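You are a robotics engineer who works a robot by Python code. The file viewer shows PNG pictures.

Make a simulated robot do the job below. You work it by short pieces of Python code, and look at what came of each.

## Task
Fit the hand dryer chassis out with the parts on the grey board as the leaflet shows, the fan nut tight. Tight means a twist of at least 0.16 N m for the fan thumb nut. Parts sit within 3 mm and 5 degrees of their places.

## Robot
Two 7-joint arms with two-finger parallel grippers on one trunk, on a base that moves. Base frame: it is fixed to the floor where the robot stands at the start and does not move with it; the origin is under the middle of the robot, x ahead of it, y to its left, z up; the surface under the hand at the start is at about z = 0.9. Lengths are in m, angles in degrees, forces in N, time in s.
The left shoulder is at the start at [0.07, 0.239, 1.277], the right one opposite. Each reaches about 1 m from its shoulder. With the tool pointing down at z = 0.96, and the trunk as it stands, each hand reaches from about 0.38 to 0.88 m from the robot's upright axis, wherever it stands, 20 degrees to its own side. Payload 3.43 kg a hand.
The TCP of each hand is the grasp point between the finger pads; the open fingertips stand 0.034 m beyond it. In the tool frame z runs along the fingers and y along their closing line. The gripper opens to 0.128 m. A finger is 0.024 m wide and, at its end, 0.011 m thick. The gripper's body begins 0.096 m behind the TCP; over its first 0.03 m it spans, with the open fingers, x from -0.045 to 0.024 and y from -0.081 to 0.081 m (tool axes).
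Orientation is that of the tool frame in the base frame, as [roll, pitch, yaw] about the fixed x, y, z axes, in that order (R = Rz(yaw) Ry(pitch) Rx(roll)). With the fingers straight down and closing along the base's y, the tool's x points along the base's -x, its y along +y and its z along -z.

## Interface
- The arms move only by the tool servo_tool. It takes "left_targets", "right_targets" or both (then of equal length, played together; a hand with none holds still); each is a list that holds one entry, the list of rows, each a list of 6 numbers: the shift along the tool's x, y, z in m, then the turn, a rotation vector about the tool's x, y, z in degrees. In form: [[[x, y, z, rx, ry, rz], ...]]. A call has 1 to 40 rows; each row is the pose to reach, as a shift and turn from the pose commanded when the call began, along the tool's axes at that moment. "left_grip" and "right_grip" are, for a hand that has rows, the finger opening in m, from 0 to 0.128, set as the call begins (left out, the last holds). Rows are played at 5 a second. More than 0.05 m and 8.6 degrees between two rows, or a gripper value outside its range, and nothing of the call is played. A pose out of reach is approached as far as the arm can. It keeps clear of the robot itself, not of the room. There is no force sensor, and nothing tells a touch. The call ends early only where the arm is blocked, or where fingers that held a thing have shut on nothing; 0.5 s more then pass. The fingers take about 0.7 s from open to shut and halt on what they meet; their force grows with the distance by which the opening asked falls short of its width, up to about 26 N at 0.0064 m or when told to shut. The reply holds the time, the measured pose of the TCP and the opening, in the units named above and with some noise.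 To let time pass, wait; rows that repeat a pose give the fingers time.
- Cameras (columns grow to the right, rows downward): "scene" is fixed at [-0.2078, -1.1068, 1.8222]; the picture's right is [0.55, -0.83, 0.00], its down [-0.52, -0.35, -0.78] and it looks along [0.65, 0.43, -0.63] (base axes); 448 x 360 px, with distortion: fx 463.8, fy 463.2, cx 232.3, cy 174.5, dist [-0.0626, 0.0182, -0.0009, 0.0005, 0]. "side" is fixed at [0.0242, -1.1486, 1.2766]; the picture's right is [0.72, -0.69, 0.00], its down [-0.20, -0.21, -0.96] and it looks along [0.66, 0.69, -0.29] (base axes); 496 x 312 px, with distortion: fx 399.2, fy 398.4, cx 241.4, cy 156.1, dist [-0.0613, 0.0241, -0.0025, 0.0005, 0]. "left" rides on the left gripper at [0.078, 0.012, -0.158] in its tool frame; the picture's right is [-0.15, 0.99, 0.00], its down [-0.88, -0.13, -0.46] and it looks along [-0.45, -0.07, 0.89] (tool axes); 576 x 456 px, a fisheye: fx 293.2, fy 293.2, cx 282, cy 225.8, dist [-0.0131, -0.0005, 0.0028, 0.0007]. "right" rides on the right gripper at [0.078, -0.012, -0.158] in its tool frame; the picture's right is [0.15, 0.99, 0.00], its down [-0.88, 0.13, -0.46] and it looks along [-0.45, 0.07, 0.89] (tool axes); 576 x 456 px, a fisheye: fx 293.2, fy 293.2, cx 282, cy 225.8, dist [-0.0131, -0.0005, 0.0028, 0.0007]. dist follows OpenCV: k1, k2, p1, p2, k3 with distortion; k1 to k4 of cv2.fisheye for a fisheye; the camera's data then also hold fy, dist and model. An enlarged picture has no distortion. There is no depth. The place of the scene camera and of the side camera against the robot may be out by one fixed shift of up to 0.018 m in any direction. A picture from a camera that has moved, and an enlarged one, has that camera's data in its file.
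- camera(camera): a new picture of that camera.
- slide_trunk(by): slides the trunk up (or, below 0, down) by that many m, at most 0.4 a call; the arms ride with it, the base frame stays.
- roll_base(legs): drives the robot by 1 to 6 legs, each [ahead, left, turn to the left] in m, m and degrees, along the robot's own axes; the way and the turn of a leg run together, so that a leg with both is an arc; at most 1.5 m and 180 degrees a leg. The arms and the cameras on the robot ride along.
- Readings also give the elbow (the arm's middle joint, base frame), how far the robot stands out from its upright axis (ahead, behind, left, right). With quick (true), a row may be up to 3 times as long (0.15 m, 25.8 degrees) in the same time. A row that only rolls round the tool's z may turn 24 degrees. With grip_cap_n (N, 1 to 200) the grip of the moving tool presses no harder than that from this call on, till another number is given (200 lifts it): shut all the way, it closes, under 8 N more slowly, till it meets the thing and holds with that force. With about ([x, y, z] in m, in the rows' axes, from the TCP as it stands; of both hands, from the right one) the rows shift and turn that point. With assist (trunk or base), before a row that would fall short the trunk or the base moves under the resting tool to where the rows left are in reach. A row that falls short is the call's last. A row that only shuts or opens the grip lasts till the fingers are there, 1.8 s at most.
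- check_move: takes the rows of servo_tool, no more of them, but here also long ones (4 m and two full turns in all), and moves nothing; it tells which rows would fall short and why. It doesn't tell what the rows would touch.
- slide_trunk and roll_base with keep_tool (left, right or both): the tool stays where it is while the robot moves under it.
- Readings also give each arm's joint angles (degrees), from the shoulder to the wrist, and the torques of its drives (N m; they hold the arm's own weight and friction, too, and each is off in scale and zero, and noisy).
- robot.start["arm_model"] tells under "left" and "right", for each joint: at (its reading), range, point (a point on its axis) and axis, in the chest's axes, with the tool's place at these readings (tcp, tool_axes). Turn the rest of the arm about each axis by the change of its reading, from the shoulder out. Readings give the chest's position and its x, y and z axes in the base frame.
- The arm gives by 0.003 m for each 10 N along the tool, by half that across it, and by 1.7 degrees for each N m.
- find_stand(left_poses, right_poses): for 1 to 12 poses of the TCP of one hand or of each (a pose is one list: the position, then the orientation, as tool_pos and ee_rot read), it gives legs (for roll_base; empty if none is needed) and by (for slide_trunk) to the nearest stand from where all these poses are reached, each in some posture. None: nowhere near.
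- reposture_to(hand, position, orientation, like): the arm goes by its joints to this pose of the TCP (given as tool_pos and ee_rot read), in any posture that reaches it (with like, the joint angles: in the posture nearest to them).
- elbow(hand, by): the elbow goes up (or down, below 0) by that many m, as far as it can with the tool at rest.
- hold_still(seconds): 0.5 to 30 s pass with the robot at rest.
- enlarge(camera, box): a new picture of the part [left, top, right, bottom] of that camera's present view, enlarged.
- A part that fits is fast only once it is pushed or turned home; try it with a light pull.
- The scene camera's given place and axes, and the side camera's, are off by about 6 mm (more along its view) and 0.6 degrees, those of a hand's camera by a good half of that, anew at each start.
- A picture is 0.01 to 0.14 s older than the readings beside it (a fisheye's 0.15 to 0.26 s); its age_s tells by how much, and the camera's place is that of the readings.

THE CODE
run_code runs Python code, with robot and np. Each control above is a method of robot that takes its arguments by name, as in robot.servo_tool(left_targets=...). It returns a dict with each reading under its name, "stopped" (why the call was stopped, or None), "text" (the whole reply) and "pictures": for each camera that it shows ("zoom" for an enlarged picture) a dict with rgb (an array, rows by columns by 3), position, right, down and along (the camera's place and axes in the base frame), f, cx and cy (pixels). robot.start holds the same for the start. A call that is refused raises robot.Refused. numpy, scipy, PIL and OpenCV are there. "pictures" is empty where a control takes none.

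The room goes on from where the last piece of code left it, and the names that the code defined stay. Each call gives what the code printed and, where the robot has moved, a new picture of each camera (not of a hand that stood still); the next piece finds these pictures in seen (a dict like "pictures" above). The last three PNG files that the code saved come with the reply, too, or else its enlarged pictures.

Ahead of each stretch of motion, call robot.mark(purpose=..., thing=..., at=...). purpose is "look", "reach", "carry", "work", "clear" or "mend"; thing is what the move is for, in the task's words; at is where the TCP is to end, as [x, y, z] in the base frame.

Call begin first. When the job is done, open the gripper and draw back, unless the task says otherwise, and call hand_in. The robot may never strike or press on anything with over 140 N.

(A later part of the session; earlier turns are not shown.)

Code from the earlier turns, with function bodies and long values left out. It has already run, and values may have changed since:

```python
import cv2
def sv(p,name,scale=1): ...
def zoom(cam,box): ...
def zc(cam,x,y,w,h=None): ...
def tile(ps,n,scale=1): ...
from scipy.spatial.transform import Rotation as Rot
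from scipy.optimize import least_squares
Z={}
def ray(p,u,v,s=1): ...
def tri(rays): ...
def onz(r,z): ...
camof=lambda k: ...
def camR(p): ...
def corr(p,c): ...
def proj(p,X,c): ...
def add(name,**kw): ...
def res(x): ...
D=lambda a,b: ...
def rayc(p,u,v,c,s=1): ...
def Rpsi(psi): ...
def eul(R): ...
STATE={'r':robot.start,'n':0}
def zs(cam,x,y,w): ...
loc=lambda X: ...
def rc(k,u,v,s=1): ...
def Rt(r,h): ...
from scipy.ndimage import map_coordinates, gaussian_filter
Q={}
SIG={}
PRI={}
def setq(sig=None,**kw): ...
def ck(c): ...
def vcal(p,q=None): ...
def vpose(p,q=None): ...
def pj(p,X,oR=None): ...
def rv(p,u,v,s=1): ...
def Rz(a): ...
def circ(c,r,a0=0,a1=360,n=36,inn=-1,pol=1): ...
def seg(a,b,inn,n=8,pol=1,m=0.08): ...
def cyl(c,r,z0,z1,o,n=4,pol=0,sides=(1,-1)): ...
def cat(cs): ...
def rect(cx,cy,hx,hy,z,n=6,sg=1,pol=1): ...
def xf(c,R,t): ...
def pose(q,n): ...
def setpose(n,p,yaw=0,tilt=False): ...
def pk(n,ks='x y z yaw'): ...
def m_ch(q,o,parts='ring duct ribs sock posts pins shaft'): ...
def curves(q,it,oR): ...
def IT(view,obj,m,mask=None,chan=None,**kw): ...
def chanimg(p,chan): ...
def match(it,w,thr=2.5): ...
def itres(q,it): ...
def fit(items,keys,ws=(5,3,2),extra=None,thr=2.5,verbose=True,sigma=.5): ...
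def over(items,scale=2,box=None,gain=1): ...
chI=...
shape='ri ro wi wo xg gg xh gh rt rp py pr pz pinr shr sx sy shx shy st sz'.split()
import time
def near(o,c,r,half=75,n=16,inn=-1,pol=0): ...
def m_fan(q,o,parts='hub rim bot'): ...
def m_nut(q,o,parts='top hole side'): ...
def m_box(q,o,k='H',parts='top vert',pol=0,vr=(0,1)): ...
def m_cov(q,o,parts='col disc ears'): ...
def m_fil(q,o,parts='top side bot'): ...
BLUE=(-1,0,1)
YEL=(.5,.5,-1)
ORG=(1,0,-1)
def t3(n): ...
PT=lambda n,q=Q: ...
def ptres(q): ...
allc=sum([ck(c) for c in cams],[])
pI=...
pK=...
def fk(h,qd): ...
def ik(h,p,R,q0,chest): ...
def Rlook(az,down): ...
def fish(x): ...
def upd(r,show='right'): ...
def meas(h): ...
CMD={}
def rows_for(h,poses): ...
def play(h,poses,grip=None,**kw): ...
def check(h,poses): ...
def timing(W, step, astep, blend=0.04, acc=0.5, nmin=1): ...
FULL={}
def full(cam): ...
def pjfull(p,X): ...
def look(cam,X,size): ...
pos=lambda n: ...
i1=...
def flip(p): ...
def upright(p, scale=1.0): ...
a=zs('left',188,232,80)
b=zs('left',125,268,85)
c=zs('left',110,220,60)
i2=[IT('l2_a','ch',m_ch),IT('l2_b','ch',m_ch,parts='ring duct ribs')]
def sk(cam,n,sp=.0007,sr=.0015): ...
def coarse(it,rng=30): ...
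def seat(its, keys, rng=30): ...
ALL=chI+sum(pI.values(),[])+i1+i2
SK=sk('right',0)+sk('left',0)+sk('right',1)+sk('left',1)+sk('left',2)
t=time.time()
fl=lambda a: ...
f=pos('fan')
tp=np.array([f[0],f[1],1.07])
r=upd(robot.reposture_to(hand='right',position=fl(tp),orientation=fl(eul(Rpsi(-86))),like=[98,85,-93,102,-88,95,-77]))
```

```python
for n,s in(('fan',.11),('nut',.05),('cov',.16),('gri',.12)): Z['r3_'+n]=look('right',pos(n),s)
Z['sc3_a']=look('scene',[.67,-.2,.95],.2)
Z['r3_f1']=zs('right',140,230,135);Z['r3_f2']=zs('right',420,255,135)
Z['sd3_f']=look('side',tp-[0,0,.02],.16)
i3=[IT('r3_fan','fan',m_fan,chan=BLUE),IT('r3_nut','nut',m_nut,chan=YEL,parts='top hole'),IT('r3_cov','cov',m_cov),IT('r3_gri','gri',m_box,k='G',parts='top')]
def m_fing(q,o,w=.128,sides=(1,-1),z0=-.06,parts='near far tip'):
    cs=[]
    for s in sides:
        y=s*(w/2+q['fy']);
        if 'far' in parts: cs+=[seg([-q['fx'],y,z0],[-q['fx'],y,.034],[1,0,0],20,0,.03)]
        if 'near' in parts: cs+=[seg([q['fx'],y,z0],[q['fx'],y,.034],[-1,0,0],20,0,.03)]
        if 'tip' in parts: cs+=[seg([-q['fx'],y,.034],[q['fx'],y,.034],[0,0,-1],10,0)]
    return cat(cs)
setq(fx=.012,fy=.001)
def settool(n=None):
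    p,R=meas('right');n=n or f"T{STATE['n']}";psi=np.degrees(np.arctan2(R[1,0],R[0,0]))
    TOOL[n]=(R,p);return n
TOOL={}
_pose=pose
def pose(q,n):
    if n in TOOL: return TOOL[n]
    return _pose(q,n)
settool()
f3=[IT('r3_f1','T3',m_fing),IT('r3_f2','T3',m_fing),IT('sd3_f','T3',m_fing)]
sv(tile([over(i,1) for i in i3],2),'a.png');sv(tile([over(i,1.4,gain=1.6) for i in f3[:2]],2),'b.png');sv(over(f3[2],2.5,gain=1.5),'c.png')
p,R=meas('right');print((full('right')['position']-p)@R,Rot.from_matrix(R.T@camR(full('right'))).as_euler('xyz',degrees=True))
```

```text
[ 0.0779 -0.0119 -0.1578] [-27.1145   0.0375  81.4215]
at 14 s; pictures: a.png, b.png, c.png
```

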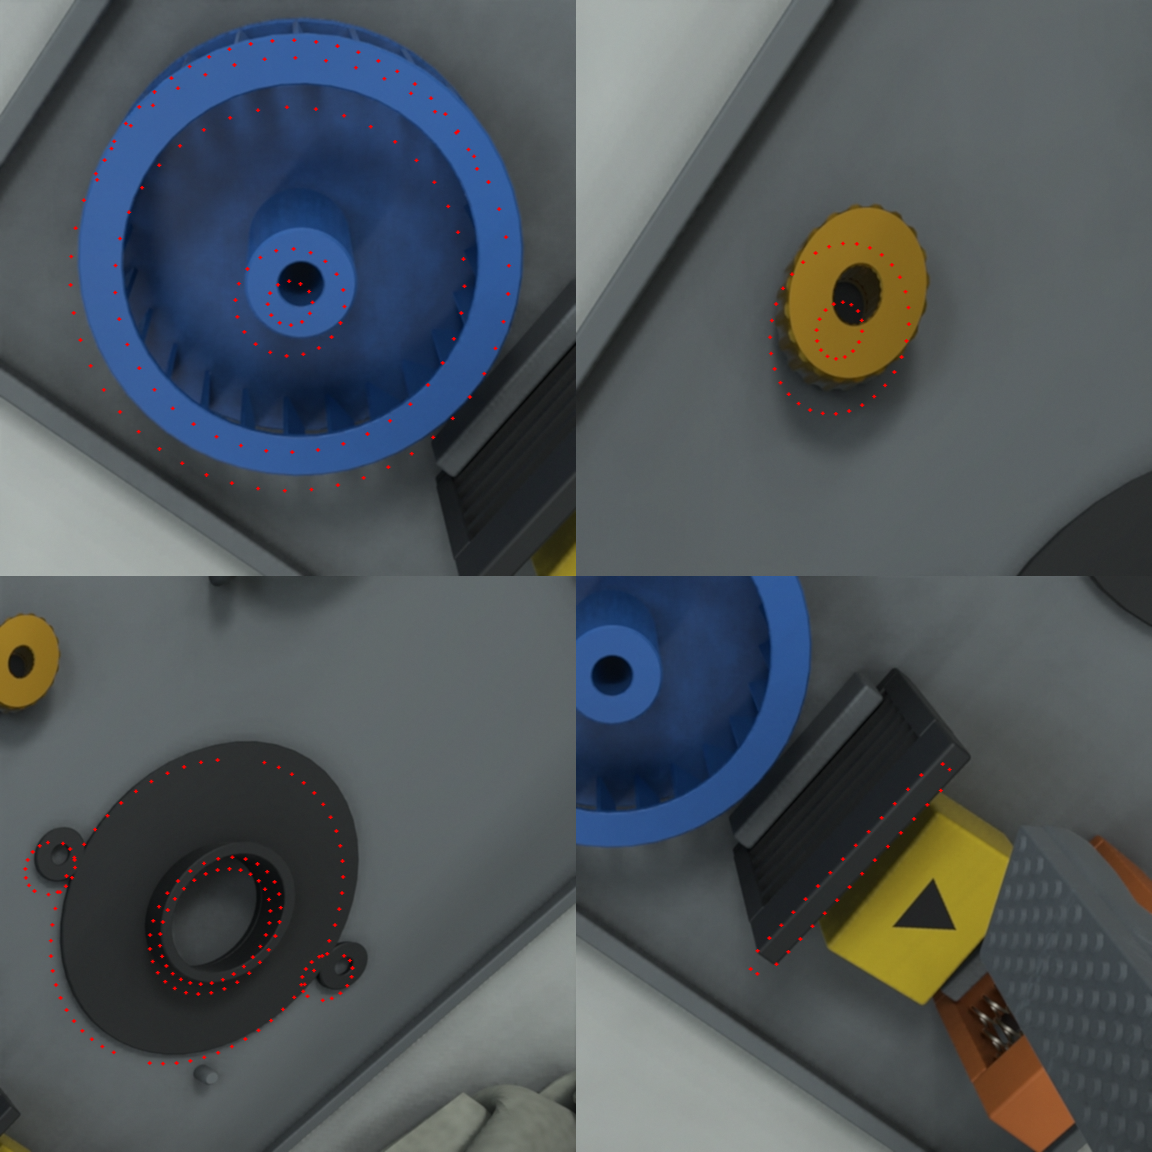

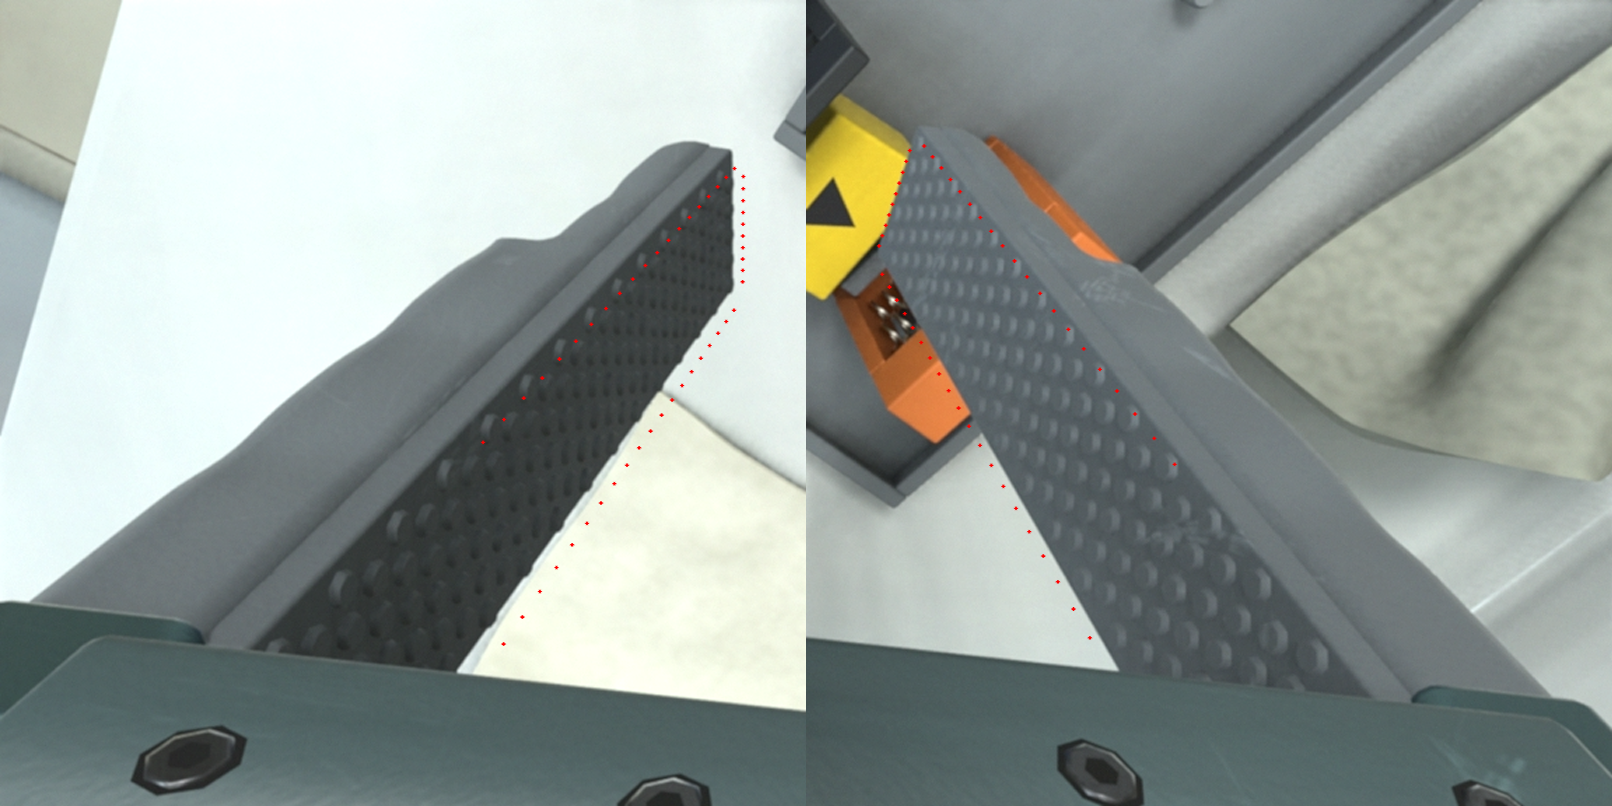

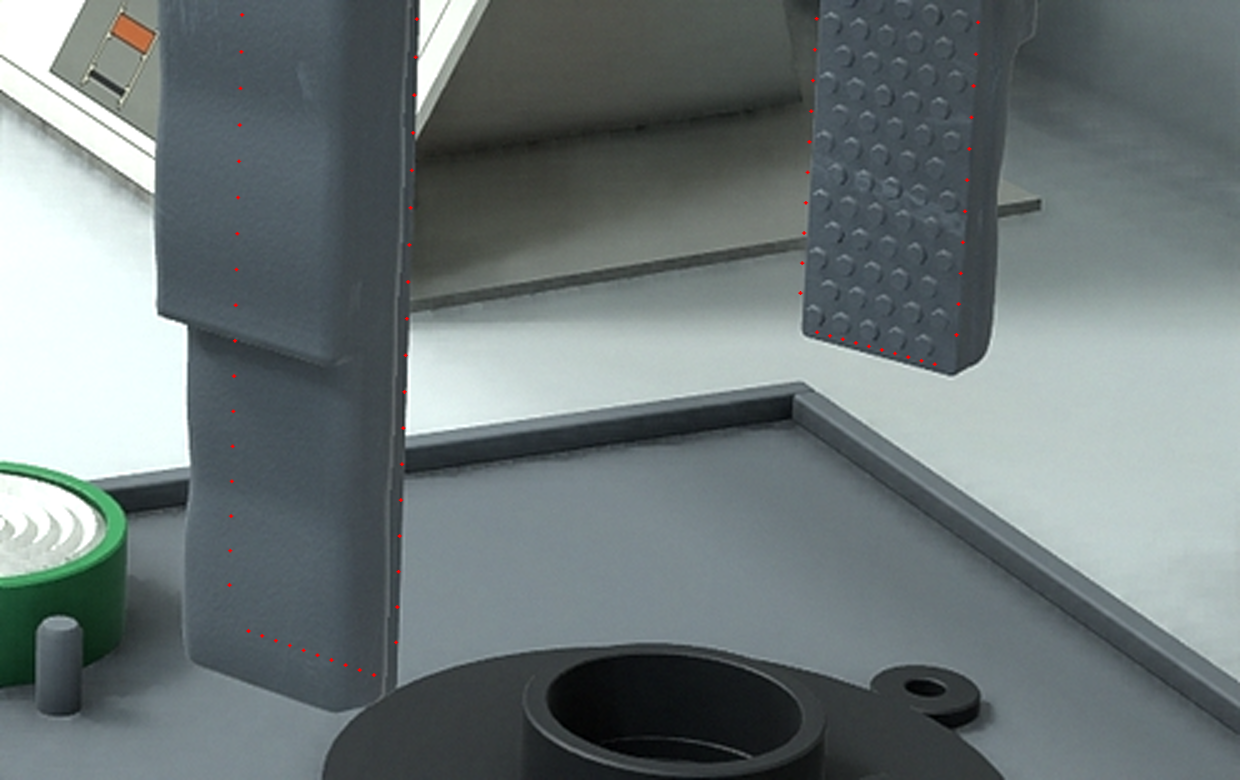

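```python
MT=np.array([.0777,-.0116,-.158]);MR=Rot.from_euler('xyz',[-27.12,0,81.53],degrees=True).as_matrix()
def tcp_cam(p=None,cal=False):
    p=p or full('right');R=camR(p);o=np.array(p['position'])
    k0=f"right@{p['n']}_"
    if cal and k0+'0' in Q:
        c=np.array([Q[k0+str(i)] for i in range(6)]);o=o+R@c[:3];R=R@cv2.Rodrigues(c[3:])[0]
    Rt_=R@MR.T;return o-Rt_@MT,Rt_
def tview(p):
    p=Z[p] if isinstance(p,str) else p
    d={k:v for k,v in p.items() if k!='_R'};d.update(position=MT,right=MR[:,0],down=MR[:,1],along=MR[:,2],n='T');return d
TOOL['I']=(np.eye(3),np.zeros(3))
print(tcp_cam()[0],eul(tcp_cam()[1]))
a,b=tcp_cam();TOOL['T3']=(b,a)
fI=[IT(tview('r3_f1'),'I',m_fing,sides=(-1,),w=.128),IT(tview('r3_f2'),'I',m_fing,sides=(1,),w=.128),IT(tview('r_f2'),'I',m_fing,sides=(1,),w=.128),IT(tview('r_ch'),'I',m_fing,sides=(1,),w=.128)]
bak=dict(Q)
Q['fy']=.0018
for k in ck('right'):Q[k]=0.
Q['right1']=-.001
seat(fI,ck('right'),15);fit(fI,ck('right')+['fx','fy'],ws=(4,3,2),thr=1)
sv(tile([over(i,1.2,gain=1.6) for i in fI],2),'b.png')
fq={k:Q[k] for k in ck('right')};Q.update({k:bak[k] for k in ck('right')})
seat(i3[:3],sk('right',3),45);fit(i3,sk('right',3),ws=(4,2.5,1.5),thr=1.5)
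sc3=IT('sc3_a','ch',m_ch);match(sc3,2)
sdf=IT('sd3_f','T3',m_fing,sides=(1,),z0=-.02,parts='near tip');match(sdf,3)
def refit(items,keys,**kw):
    global match
    m=match;match=lambda *a,**k:None
    try: fit(items,keys,ws=(1,),**kw)
    finally: match=m
for k in sk('right',0)+sk('left',0): SIG[k]*=2.5
ALL=ALL+i3+[sc3]+fI;SK=SK+sk('right',3)
# keep the views where they are while the mount takes the finger fit
for n in(0,1,3):
    for i in range(6): Q[f'right@{n}_{i}']+=Q[f'right{i}']-fq[f'right{i}']
Q.update(fq)
POSK=[k for n in pK for k in pK[n] if '.' in k]
refit(ALL,pk('ch')+allc+SK+POSK+['fx','fy'],sigma=1.)
print(itres(Q,sdf))
```

```text
[ 0.4833 -0.8238  1.0699] [np.float64(179.96391439872), np.float64(0.08908008881501281), np.float64(94.20846454748401)]
50:0.50 50:0.41 35:0.71 48:1.06
right0=-0.0009(0.0001)  right1=-0.0008(0.0002)  right2=-0.0001(0.0020)  right3=-0.0031(0.0005)  right4=-0.0025(0.0006)  right5=0.0034(0.0005)  fx=0.0120(0.0001)  fy=0.0024(0.0006)
138:0.36 33:0.94 132:0.40 32:1.21
right@3_0=-0.0006(0.0001)  right@3_1=0.0031(0.0002)  right@3_2=0.0042(0.0001)  right@3_3=0.0003(0.0005)  right@3_4=-0.0054(0.0003)  right@3_5=0.0004(0.0002)
156:0.31 128:0.30 93:0.23 170:0.52 48:0.18 276:0.54 237:0.33 48:0.32 143:0.61 141:0.68 139:0.53 66:0.50 67:0.62 66:0.58 69:0.33 58:0.42 65:0.32 56:0.27 48:0.42 56:0.31 63:0.23 65:0.54 50:0.36 123:0.27 112:0.50 98:0.35 97:0.36 61:0.26 127:0.50 46:0.58 129:0.45 72:0.23 142:0.31 197:0.63 116:0.45 138:0.37 33:0.93 132:0.40 32:1.10 245:0.64 50:0.48 50:0.43 35:0.75 48:1.03
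ch.x=0.7045(0.0007)  ch.y=-0.1904(0.0006)  ch.z=0.9587(0.0009)  ch.yaw=4.0672(0.0596)  scene0=-0.0015(0.0011)  scene1=-0.0002(0.0009)  scene2=0.0058(0.0008)  scene3=-0.0007(0.0005)  scene4=-0.0014(0.0009)  scene5=0.0004(0.0007)  side0=0.0059(0.0009)  side1=0.0035(0.0009)  side2=0.0088(0.0006)  side3=0.0024(0.0004)  side4=0.0011(0.0010)  side5=0.0025(0.0005)  left0=0.0054(0.0008)  left1=0.0012(0.0008)  left2=0.0041(0.0010)  left3=-0.0004(0.0012)  left4=-0.0003(0.0015)  left5=0.0009(0.0012)  right0=-0.0008(0.0002)  right1=-0.0008(0.0002)  right2=0.0023(0.0010)  right3=-0.0022(0.0007)  right4=-0.0030(0.0008)  right5=0.0037(0.0007)  right@0_0=0.0016(0.0006)  right@0_1=-0.0008(0.0006)  right@0_2=-0.0024(0.0005)  right@0_3=-0.0000(0.0010)  right@0_4=0.0005(0.0009)  right@0_5=-0.0014(0.0008)  left@0_0=0.0015(0.0006)  left@0_1=-0.0007(0.0007)  left@0_2=-0.0018(0.0006)  left@0_3=0.0012(0.0014)  left@0_4=0.0003(0.0014)  left@0_5=-0.0021(0.0013)  right@1_0=0.0003(0.0005)  right@1_1=0.0005(0.0005)  right@1_2=-0.0004(0.0005)  right@1_3=0.0016(0.0009)  right@1_4=0.0034(0.0009)  right@1_5=0.0001(0.0008)  left@1_0=-0.0002(0.0005)  left@1_1=-0.0003(0.0006)  left@1_2=0.0009(0.0006)  left@1_3=0.0007(0.0012)  left@1_4=0.0003(0.0012)  left@1_5=-0.0003(0.0012)  left@2_0=0.0006(0.0005)  left@2_1=0.0006(0.0006)  left@2_2=-0.0001(0.0006)  left@2_3=-0.0010(0.0012)  left@2_4=-0.0003(0.0012)  left@2_5=0.0008(0.0011)  right@3_0=-0.0003(0.0005)  right@3_1=0.0006(0.0005)  right@3_2=0.0012(0.0005)  right@3_3=0.0012(0.0010)  right@3_4=-0.0024(0.0009)  right@3_5=0.0001(0.0008)  fan.x=0.4844(0.0006)  fan.y=-0.8215(0.0005)  fan.z=0.9489(0.0009)  nut.x=0.5217(0.0005)  nut.y=-0.6757(0.0005)  nut.z=0.9213(0.0009)  hea.x=0.6174(0.0006)  hea.y=-0.8780(0.0006)  hea.z=0.9685(0.0009)  hea.yaw=-25.1494(0.1404)  gri.x=0.5447(0.0006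)  gri.y=-0.8442(0.0005)  gri.z=0.9687(0.0009)  gri.yaw=-25.0660(0.1051)  sen.x=0.5765(0.0006)  sen.y=-0.8665(0.0006)  sen.z=0.9366(0.0009)  sen.yaw=-20.4024(0.2716)  cov.x=0.6251(0.0005)  cov.y=-0.7345(0.0006)  cov.z=0.9288(0.0009)  cov.yaw=-95.9428(0.0759)  fil.x=0.5960(0.0005)  fil.y=-0.5983(0.0006)  fil.z=0.9286(0.0009)  fx=0.0119(0.0001)  fy=0.0016(0.0003)
[ 3.3156  3.0468  3.1837  3.0534  3.0328  3.2001  3.0495  1.8873  2.5533  2.4627  2.5076  2.4084  2.4985  2.5873  2.4716  2.7258 -5.7297]
at 14 s; pictures: b.png
```

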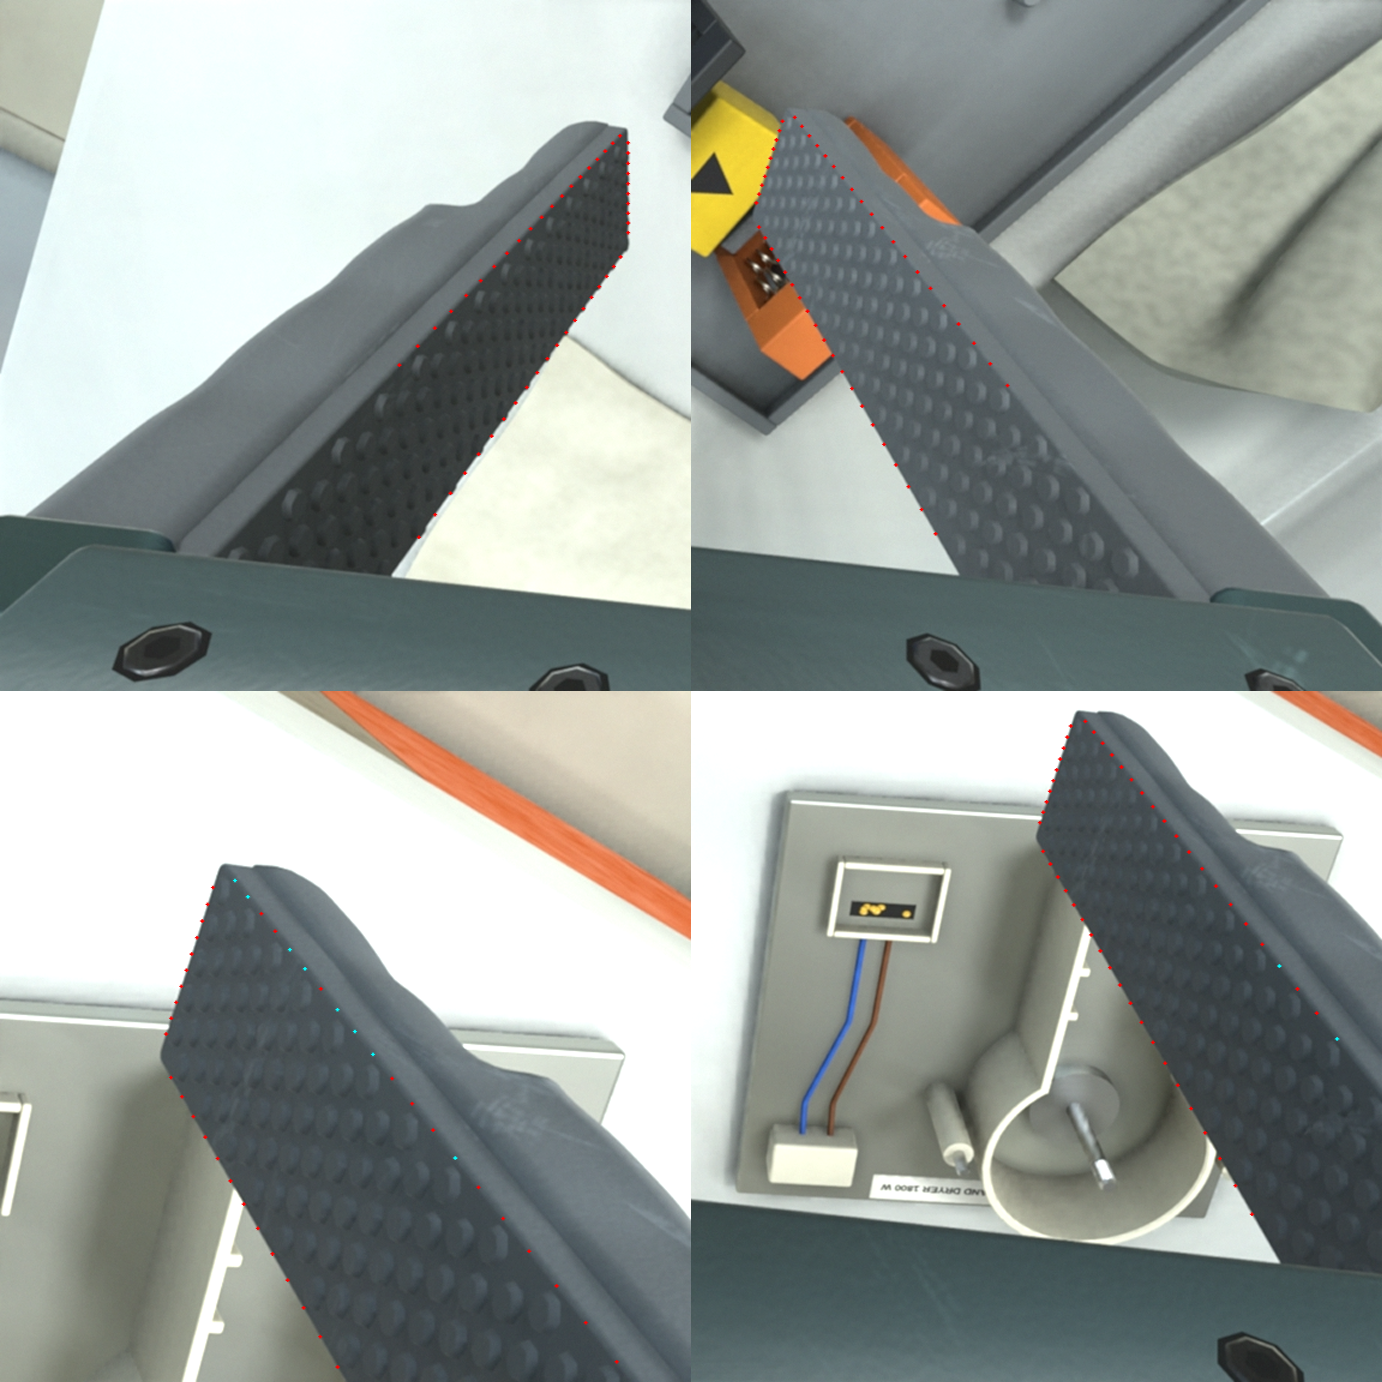

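```python
PSI={'v':-86.}
def go(wps,grip=None,step=.045,astep=8.3,blend=.04,acc=.5,nmin=1,dry=False,tail=0,**kw):
    # wps: [x,y,z] or [x,y,z,psi] in the commanded frame
    W=[[*CMD['right'][0],PSI['v']]]
    for w in wps: W.append([*w[:3],w[3] if len(w)>3 else W[-1][3]])
    T=timing(W,step,astep,blend,acc,nmin);T=np.r_[T,np.tile(T[-1:],(tail,1))];poses=[(w[:3],TILT['R']@Rpsi(w[3])) for w in T]
    if dry: print(len(T));check('right',poses);return T
    r=play('right',poses,grip,**kw)
    if r['stopped']:
        a=r['right_ee_rot'][2]-180;PSI['v']=a+360*round((np.mean([W[0][3],W[-1][3]])-a)/360)
    else: PSI['v']=float(T[-1,3])
    a,b=tcp_cam();print(' rows',len(T),'cmd',CMD['right'][0],PSI['v'],'cam-cmd mm',(a-CMD['right'][0])*1000,'read-cmd',(meas('right')[0]-CMD['right'][0])*1000,'rot',Rot.from_matrix(b@CMD['right'][1].T).as_rotvec(degrees=True))
    return r
TILT={'R':np.eye(3)}
def off(): return tcp_cam(cal=True)[0]-CMD['right'][0]
print(off())
f=pos('fan')
r=go([[f[0],f[1],.993]],grip=.034,step=.03)
def tool(X): R,p=tcp_cam(cal=True)[::-1];return p+R@np.array(X,float)
Z['r4_fan']=look('right',pos('fan'),.11);Z['r4_f']=look('right',tool([0,0,.0]),.075);Z['sd4']=look('side',pos('fan')+[0,0,.005],.12)
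i4=[IT('r4_fan','fan',m_fan,chan=BLUE)];f4=[IT(tview('r4_f'),'I',m_fing,w=.034)]
a,b=tcp_cam();TOOL['T4']=(b,a)
sv(tile([over(i4[0],1.3),over(f4[0],1.3,gain=1.5)],2),'a.png');sv(over([IT('sd4','T4',m_fing,w=.034),IT('sd4','fan',m_fan)],2,gain=1.4),'b.png')
```

```text
[-0.0006 -0.0011 -0.0009]
[4] t=15.6 right [0.4824, -0.8233, 0.9933] [-179.7, 0.0, 94.1] w 0.0342 q [63.7, 85.3, -69.2, 101.2, -93.2, 85.2, -78.4] tau [13.41, 8.48, 9.24, 4.22, 0.04, -0.2, 0.27]
 rows 4 cmd [ 0.4844 -0.8215  0.993 ] -86.0 cam-cmd mm [-1.8385 -1.4991 -0.1182] read-cmd [-1.9964 -1.7821  0.3   ] rot [0.0199 0.3156 0.1021]
at 16 s; pictures: scene, right, side, a.png, b.png
```

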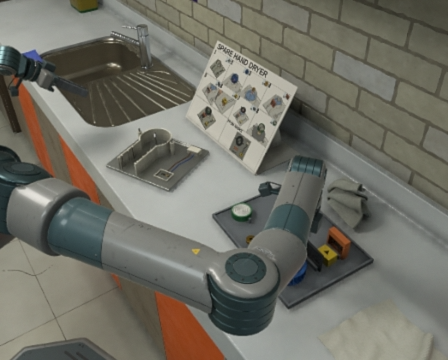

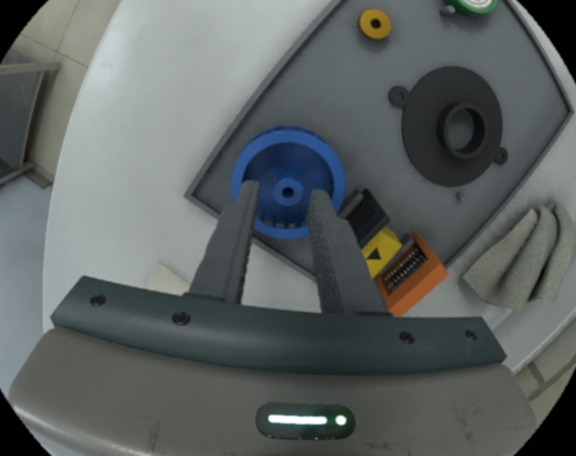

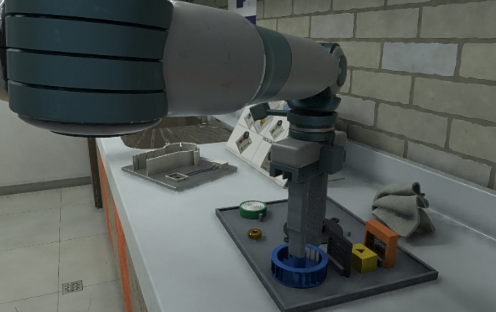

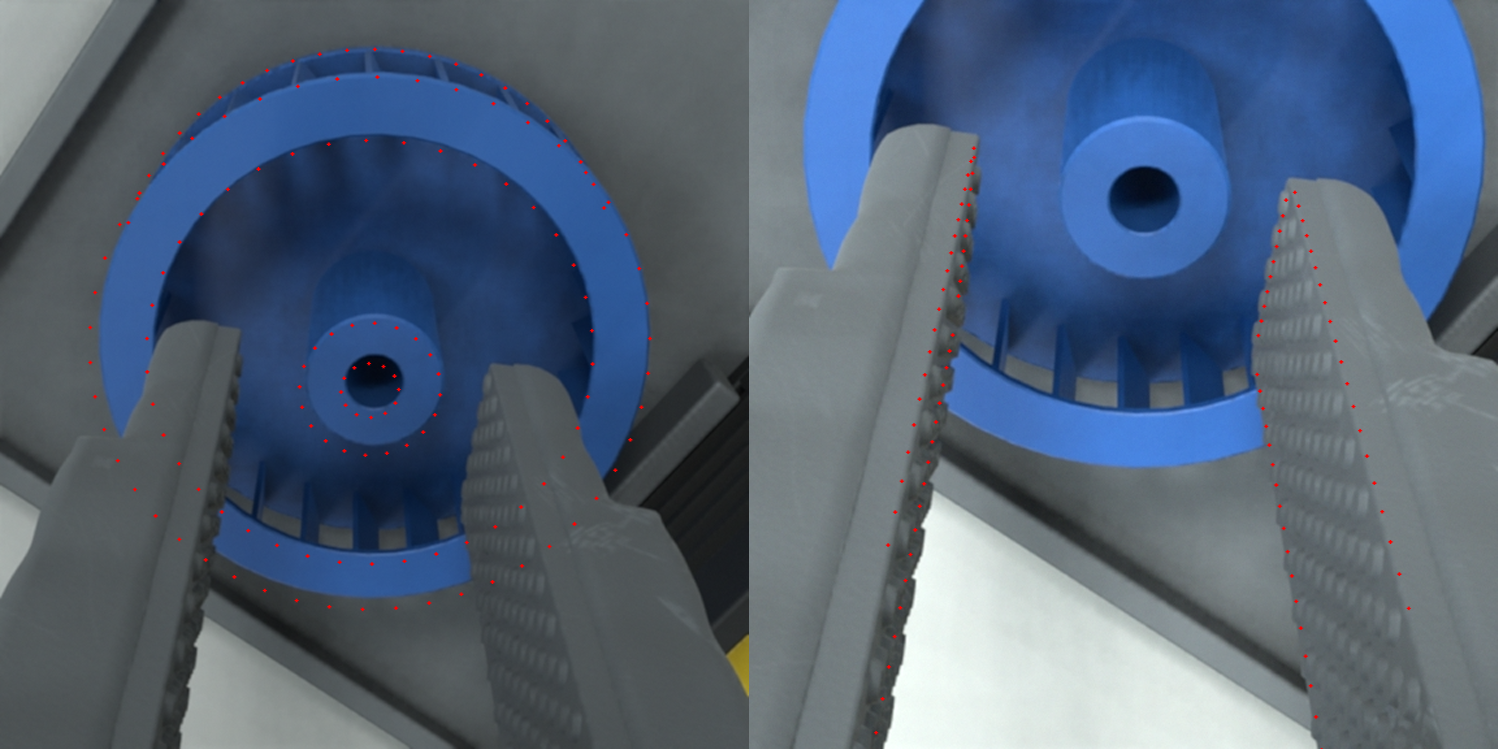

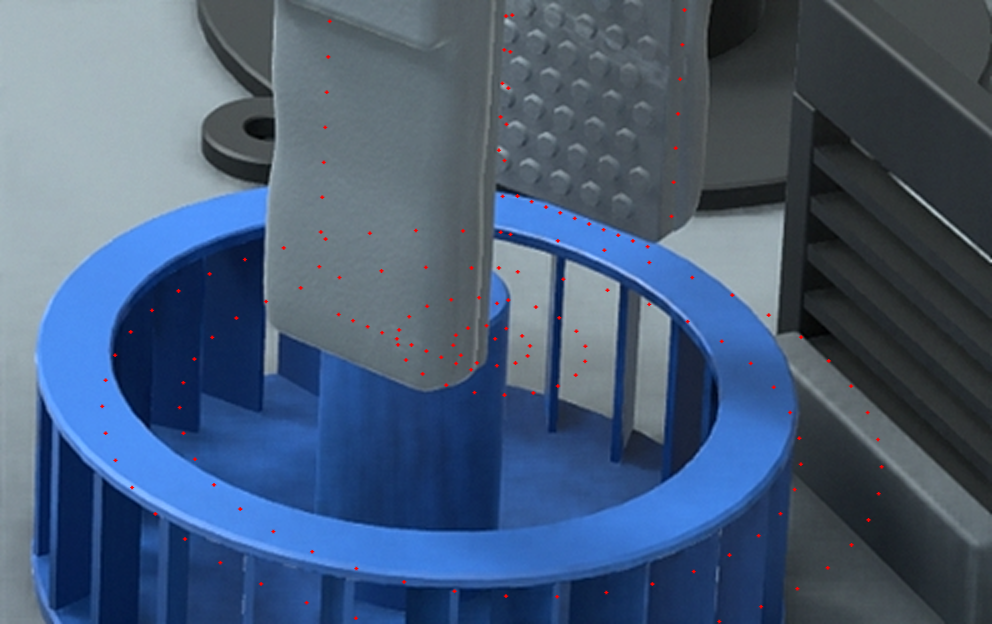

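```python
a=zs('side',308,268,82)
print({k:v for k,v in a.items() if k!='rgb'});print({k:v for k,v in Z['sd_p1'].items() if k[0] not in '_r'});print({k:v for k,v in Z['sd4'].items() if k[0] not in '_r'})
sv(tile([over(IT(a,'fan',m_fan),1.3),over(IT('sd_p1','fan',m_fan),1.3),over(IT('sd4','fan',m_fan),1.3)],2),'a.png')
print(pos('fan'))
```

```text
{'position': array([ 0.0242, -1.1486,  1.2766]), 'right': array([ 0.7213, -0.6926,  0.    ]), 'down': array([-0.1977, -0.2059, -0.9584]), 'along': array([ 0.6638,  0.6913, -0.2855]), 'f': 2317.9, 'cx': -142.9, 'cy': -502.1, 'age_s': 0.125, 'cam': 'side', 'n': 4}
{'position': array([ 0.0242, -1.1486,  1.2766]), 'down': array([-0.1977, -0.2059, -0.9584]), 'along': array([ 0.6638,  0.6913, -0.2855]), 'f': 2317.9, 'cx': -142.9, 'cy': -502.1, 'age_s': 0.129, 'cam': 'side', 'n': 0}
{'position': array([ 0.0242, -1.1486,  1.2766]), 'down': array([-0.1977, -0.2059, -0.9584]), 'along': array([ 0.6638,  0.6913, -0.2855]), 'f': 2637.8, 'cx': -179.3, 'cy': -484.8, 'age_s': 0.125, 'cam': 'side', 'n': 4}
[ 0.4844 -0.8215  0.9489]
at 16 s; pictures: a.png
```

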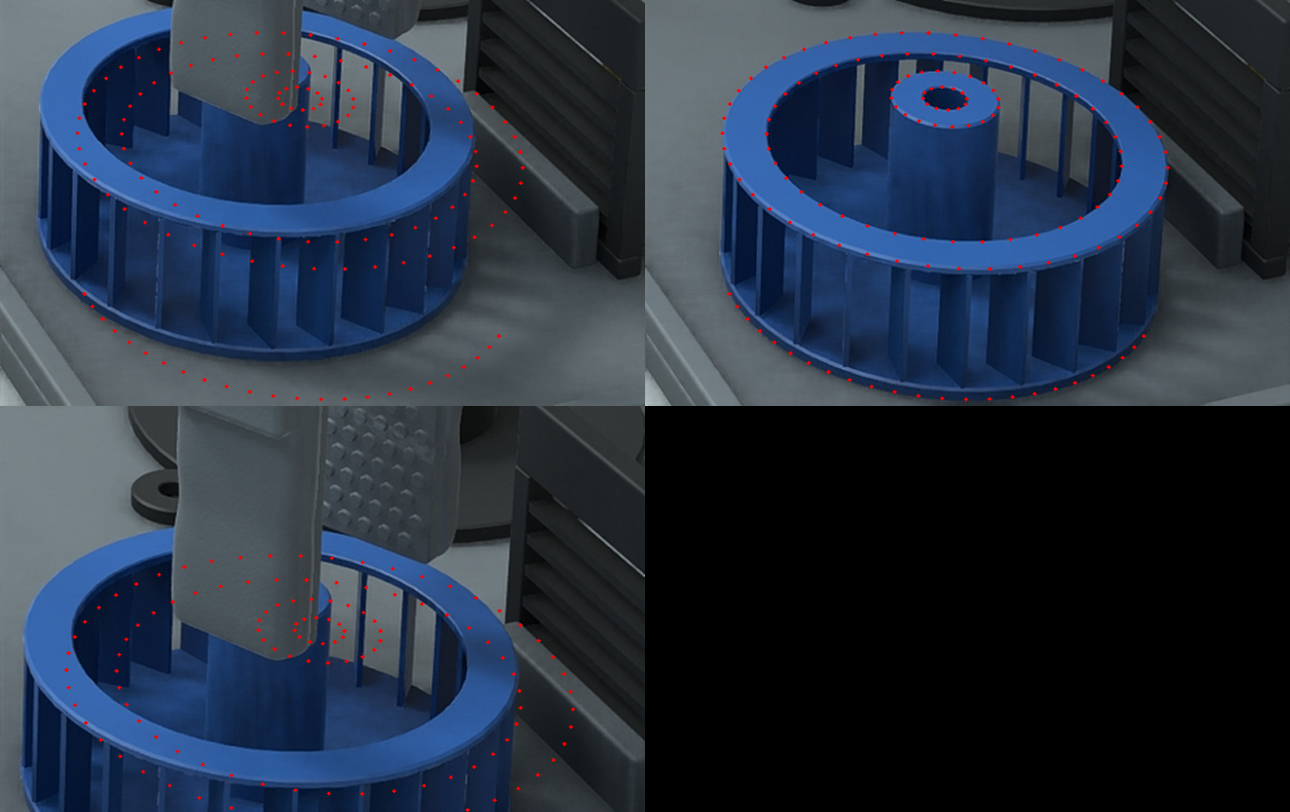

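```python
FULL.clear()
a=look('right',pos('fan')+[.03,0,0],.2);print(a['age_s'])
sv(over([IT(a,'fan',m_fan),IT(a,'gri',m_box,k='G'),IT(a,'cov',m_cov)],2),'a.png')
b=look('scene',pos('fan'),.2)
sv(over([IT(b,'fan',m_fan),IT(b,'gri',m_box,k='G')],2),'b.png')
c=zs('side',308,268,100)
sv(over([IT(c,'fan',m_fan),IT(c,'gri',m_box,k='G')],2),'c.png')
```

```text
0.236
at 16 s; pictures: a.png, b.png, c.png
```

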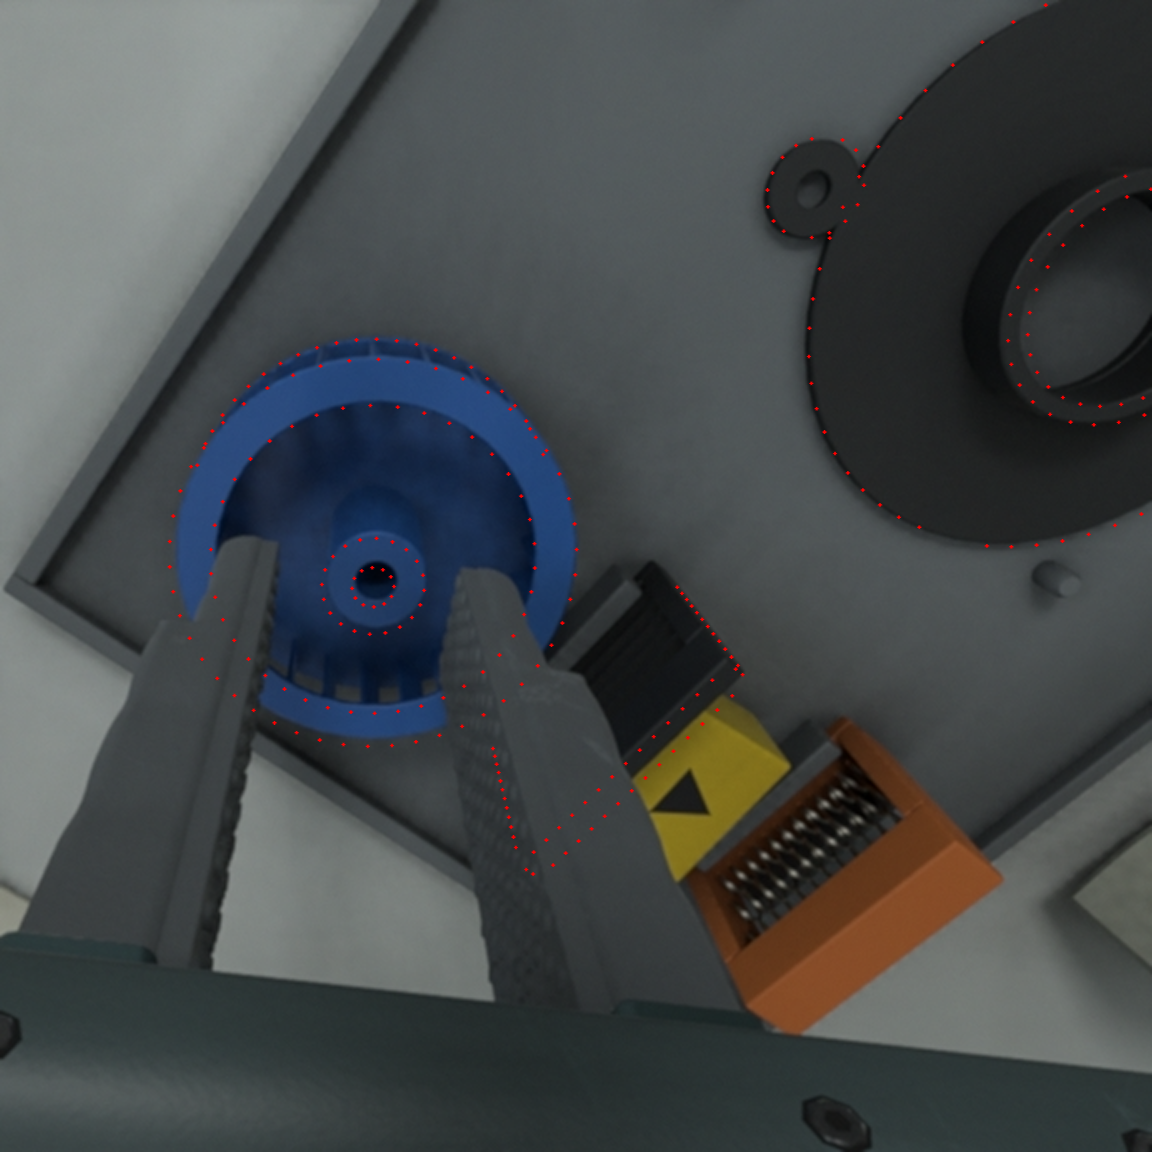

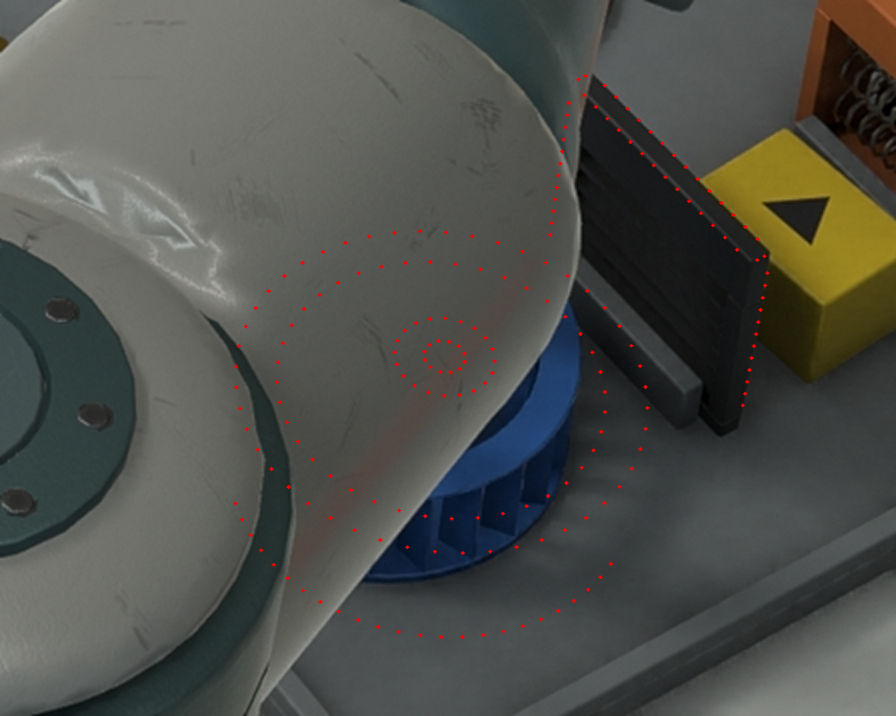

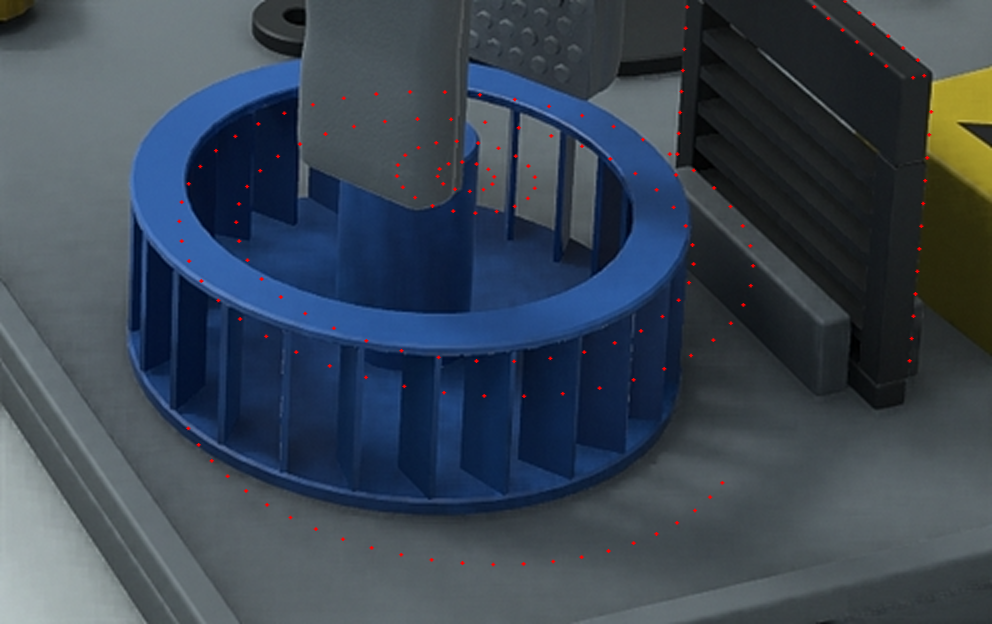

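```python
def wait(s=.5):
    r=upd(robot.hold_still(seconds=s));a,b=tcp_cam();print(' cam-cmd mm',(a-CMD['right'][0])*1000,'read-cmd',(meas('right')[0]-CMD['right'][0])*1000,'rot',Rot.from_matrix(b@CMD['right'][1].T).as_rotvec(degrees=True));return r
wait(.5)
old=pos('fan').copy();Q['fan.y']+=.02;Q['fan.x']+=.005
Z['r5_fan']=look('right',pos('fan')-[0,0,.01],.125);Z['sd5']=zs('side',305,266,100);Z['r5_cov']=look('right',pos('cov'),.17);Z['r5_nut']=look('right',pos('nut'),.05);Z['r5_hea']=look('right',pos('hea')-[0,0,.02],.1)
i5=[IT('r5_fan','fan',m_fan,chan=BLUE),IT('sd5','fan',m_fan,chan=BLUE,parts='rim bot'),IT('r5_cov','cov',m_cov),IT('r5_nut','nut',m_nut,chan=YEL,parts='top hole'),IT('r5_hea','hea',m_box,chan=ORG,k='H',pol=1,parts='top vert')]
sv(tile([over(i,1) for i in i5],3),'a.png')
```

```text
[5] t=16.1 right [0.4824, -0.8232, 0.9935] [-179.8, 0.0, 94.1] w 0.0342 q [63.7, 85.3, -69.2, 101.3, -93.2, 85.2, -78.4] tau [14.21, 8.58, 9.5, 3.94, 0.14, -0.11, 0.25]
 cam-cmd mm [-1.869  -1.2983  0.0989] read-cmd [-1.9964 -1.6821  0.5   ] rot [0.0198 0.2555 0.1049]
at 16 s; pictures: scene, side, a.png
```

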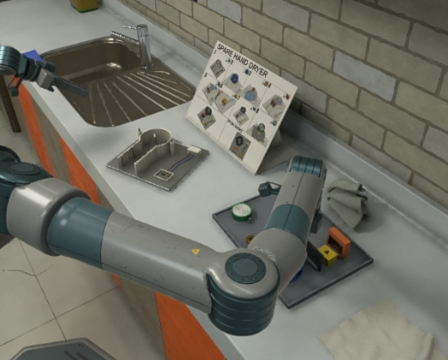

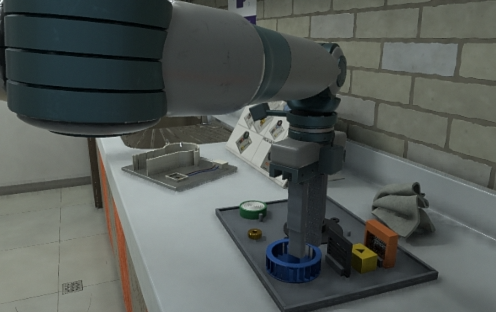

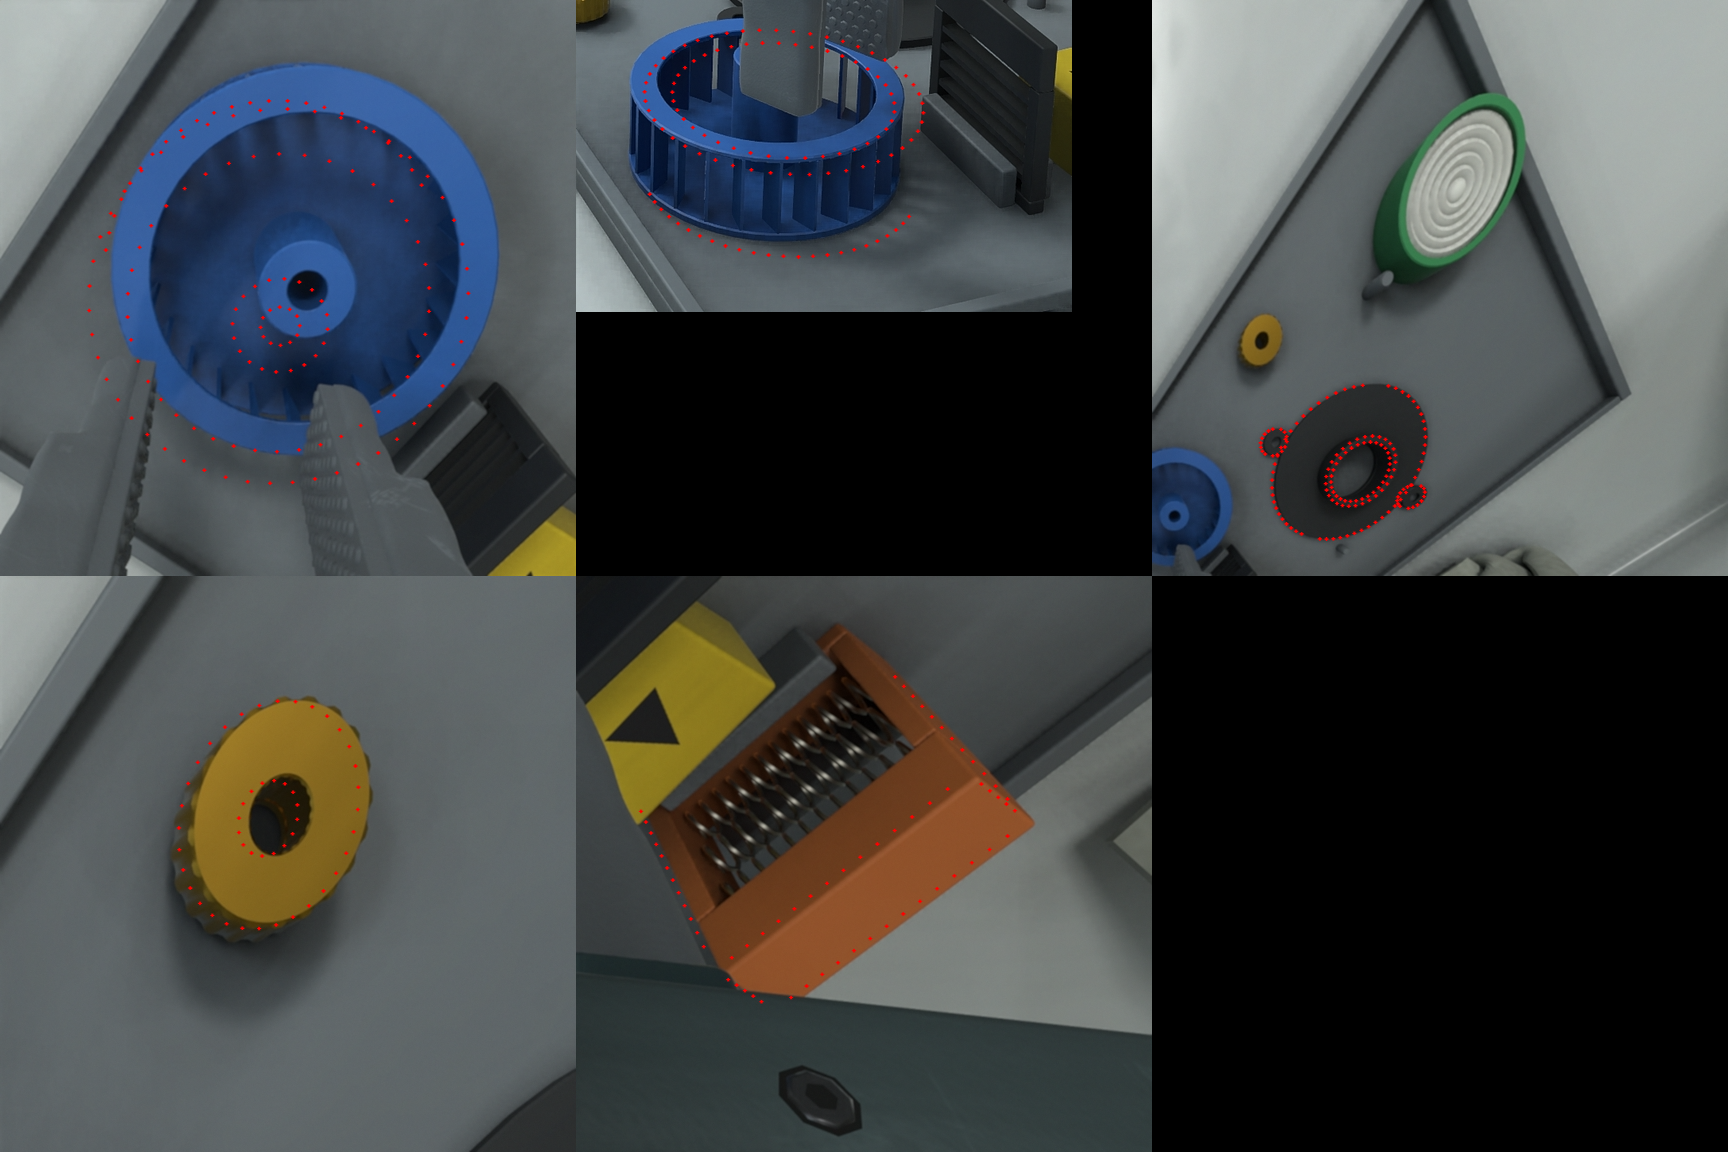

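```python
def fmask(p,w=None,grow=.002):
    # outlines of the two fingers and the gripper body in a picture
    w=STATE['r']['right_grip_width'] if w is None else w;out=[]
    a,R=tcp_cam(p if p['cam']=='right' else None,cal=True)
    for s in(1,-1):
        for z0,z1,t,hx in((.034+grow,-.012,.013,.012),(-.008,-.085,.019,.014)):
            X=np.array([[x*(hx+grow),s*(w/2+y),z] for x in(1,-1) for y in(-grow*.5,t+grow) for z in(z0,z1)])
            out.append(cv2.convexHull(pj(p,X@R.T+a).astype(np.float32)).reshape(-1,2))
    return out
for it in i5: it['mask']=fmask(it['p'])
seat(i5[2:],sk('right',5),20);fit(i5[2:],sk('right',5),ws=(4,2.5,1.5),thr=1.5)
seat(i5[:1],pk('fan','x y'),50);fit(i5[1:2],pk('fan','x y'),ws=(5,3,1.5));fit(i5[:1],pk('fan','x y z'),ws=(5,3,1.5))
f4=[IT(tview('r5_fan'),'I',m_fing,w=.034,parts='near',z0=-.03),IT(tview('r4_f'),'I',m_fing,w=.034,parts='near')]
for it in f4: match(it,3,1.)
print([itres(Q,it).round(1) for it in f4])
print('off',off(),'tcp',tcp_cam(cal=True)[0])
```

```text
128:0.30 32:0.80 41:0.34
right@5_0=-0.0013(0.0001)  right@5_1=-0.0000(0.0002)  right@5_2=0.0007(0.0001)  right@5_3=0.0010(0.0008)  right@5_4=0.0003(0.0005)  right@5_5=0.0000(0.0005)
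87:0.62
fan.x=0.4920(0.0000)  fan.y=-0.7923(0.0000)
119:0.36
fan.x=0.4920(0.0000)  fan.y=-0.7924(0.0000)  fan.z=0.9489(0.0001)
[array([-2.1, -2.1, -1.9, -2.3, -2.1, -2. , -1.9, -1.3, -2. , -2.4, -1.4, -2.1, -2.3, -1.6, -2. , -1.6, -1.5, -1.8, -1.5, -1.8, -1.4, -1.5, -1.3, -1.3, -1.5,
       -1. , -1.3, -1.5, -1. , -1.6, -1.1, -1. , -1.5, -1. , -1.2, -1.4, -0.9, -0.7, -0.6, -0.2]), array([-0.1, -2.9, -3. , -3. , -2.7, -3. , -3.3, -2.9, -2.8, -2.9, -2.7, -2.2, -3. , -2.3, -3. , -2.3, -3. , -2.7, -2.6, -2.8, -2.1, -2.6, -2. , -2.2, -1.7,
       -2.2, -1.7, -1.9, -1.6, -2. , -1.8, -1.9, -1.6, -1.3])]
off [-0.0031 -0.0017 -0.0006] tcp [ 0.4813 -0.8232  0.9924]
at 16 s; pictures: none, as the robot has not moved
```

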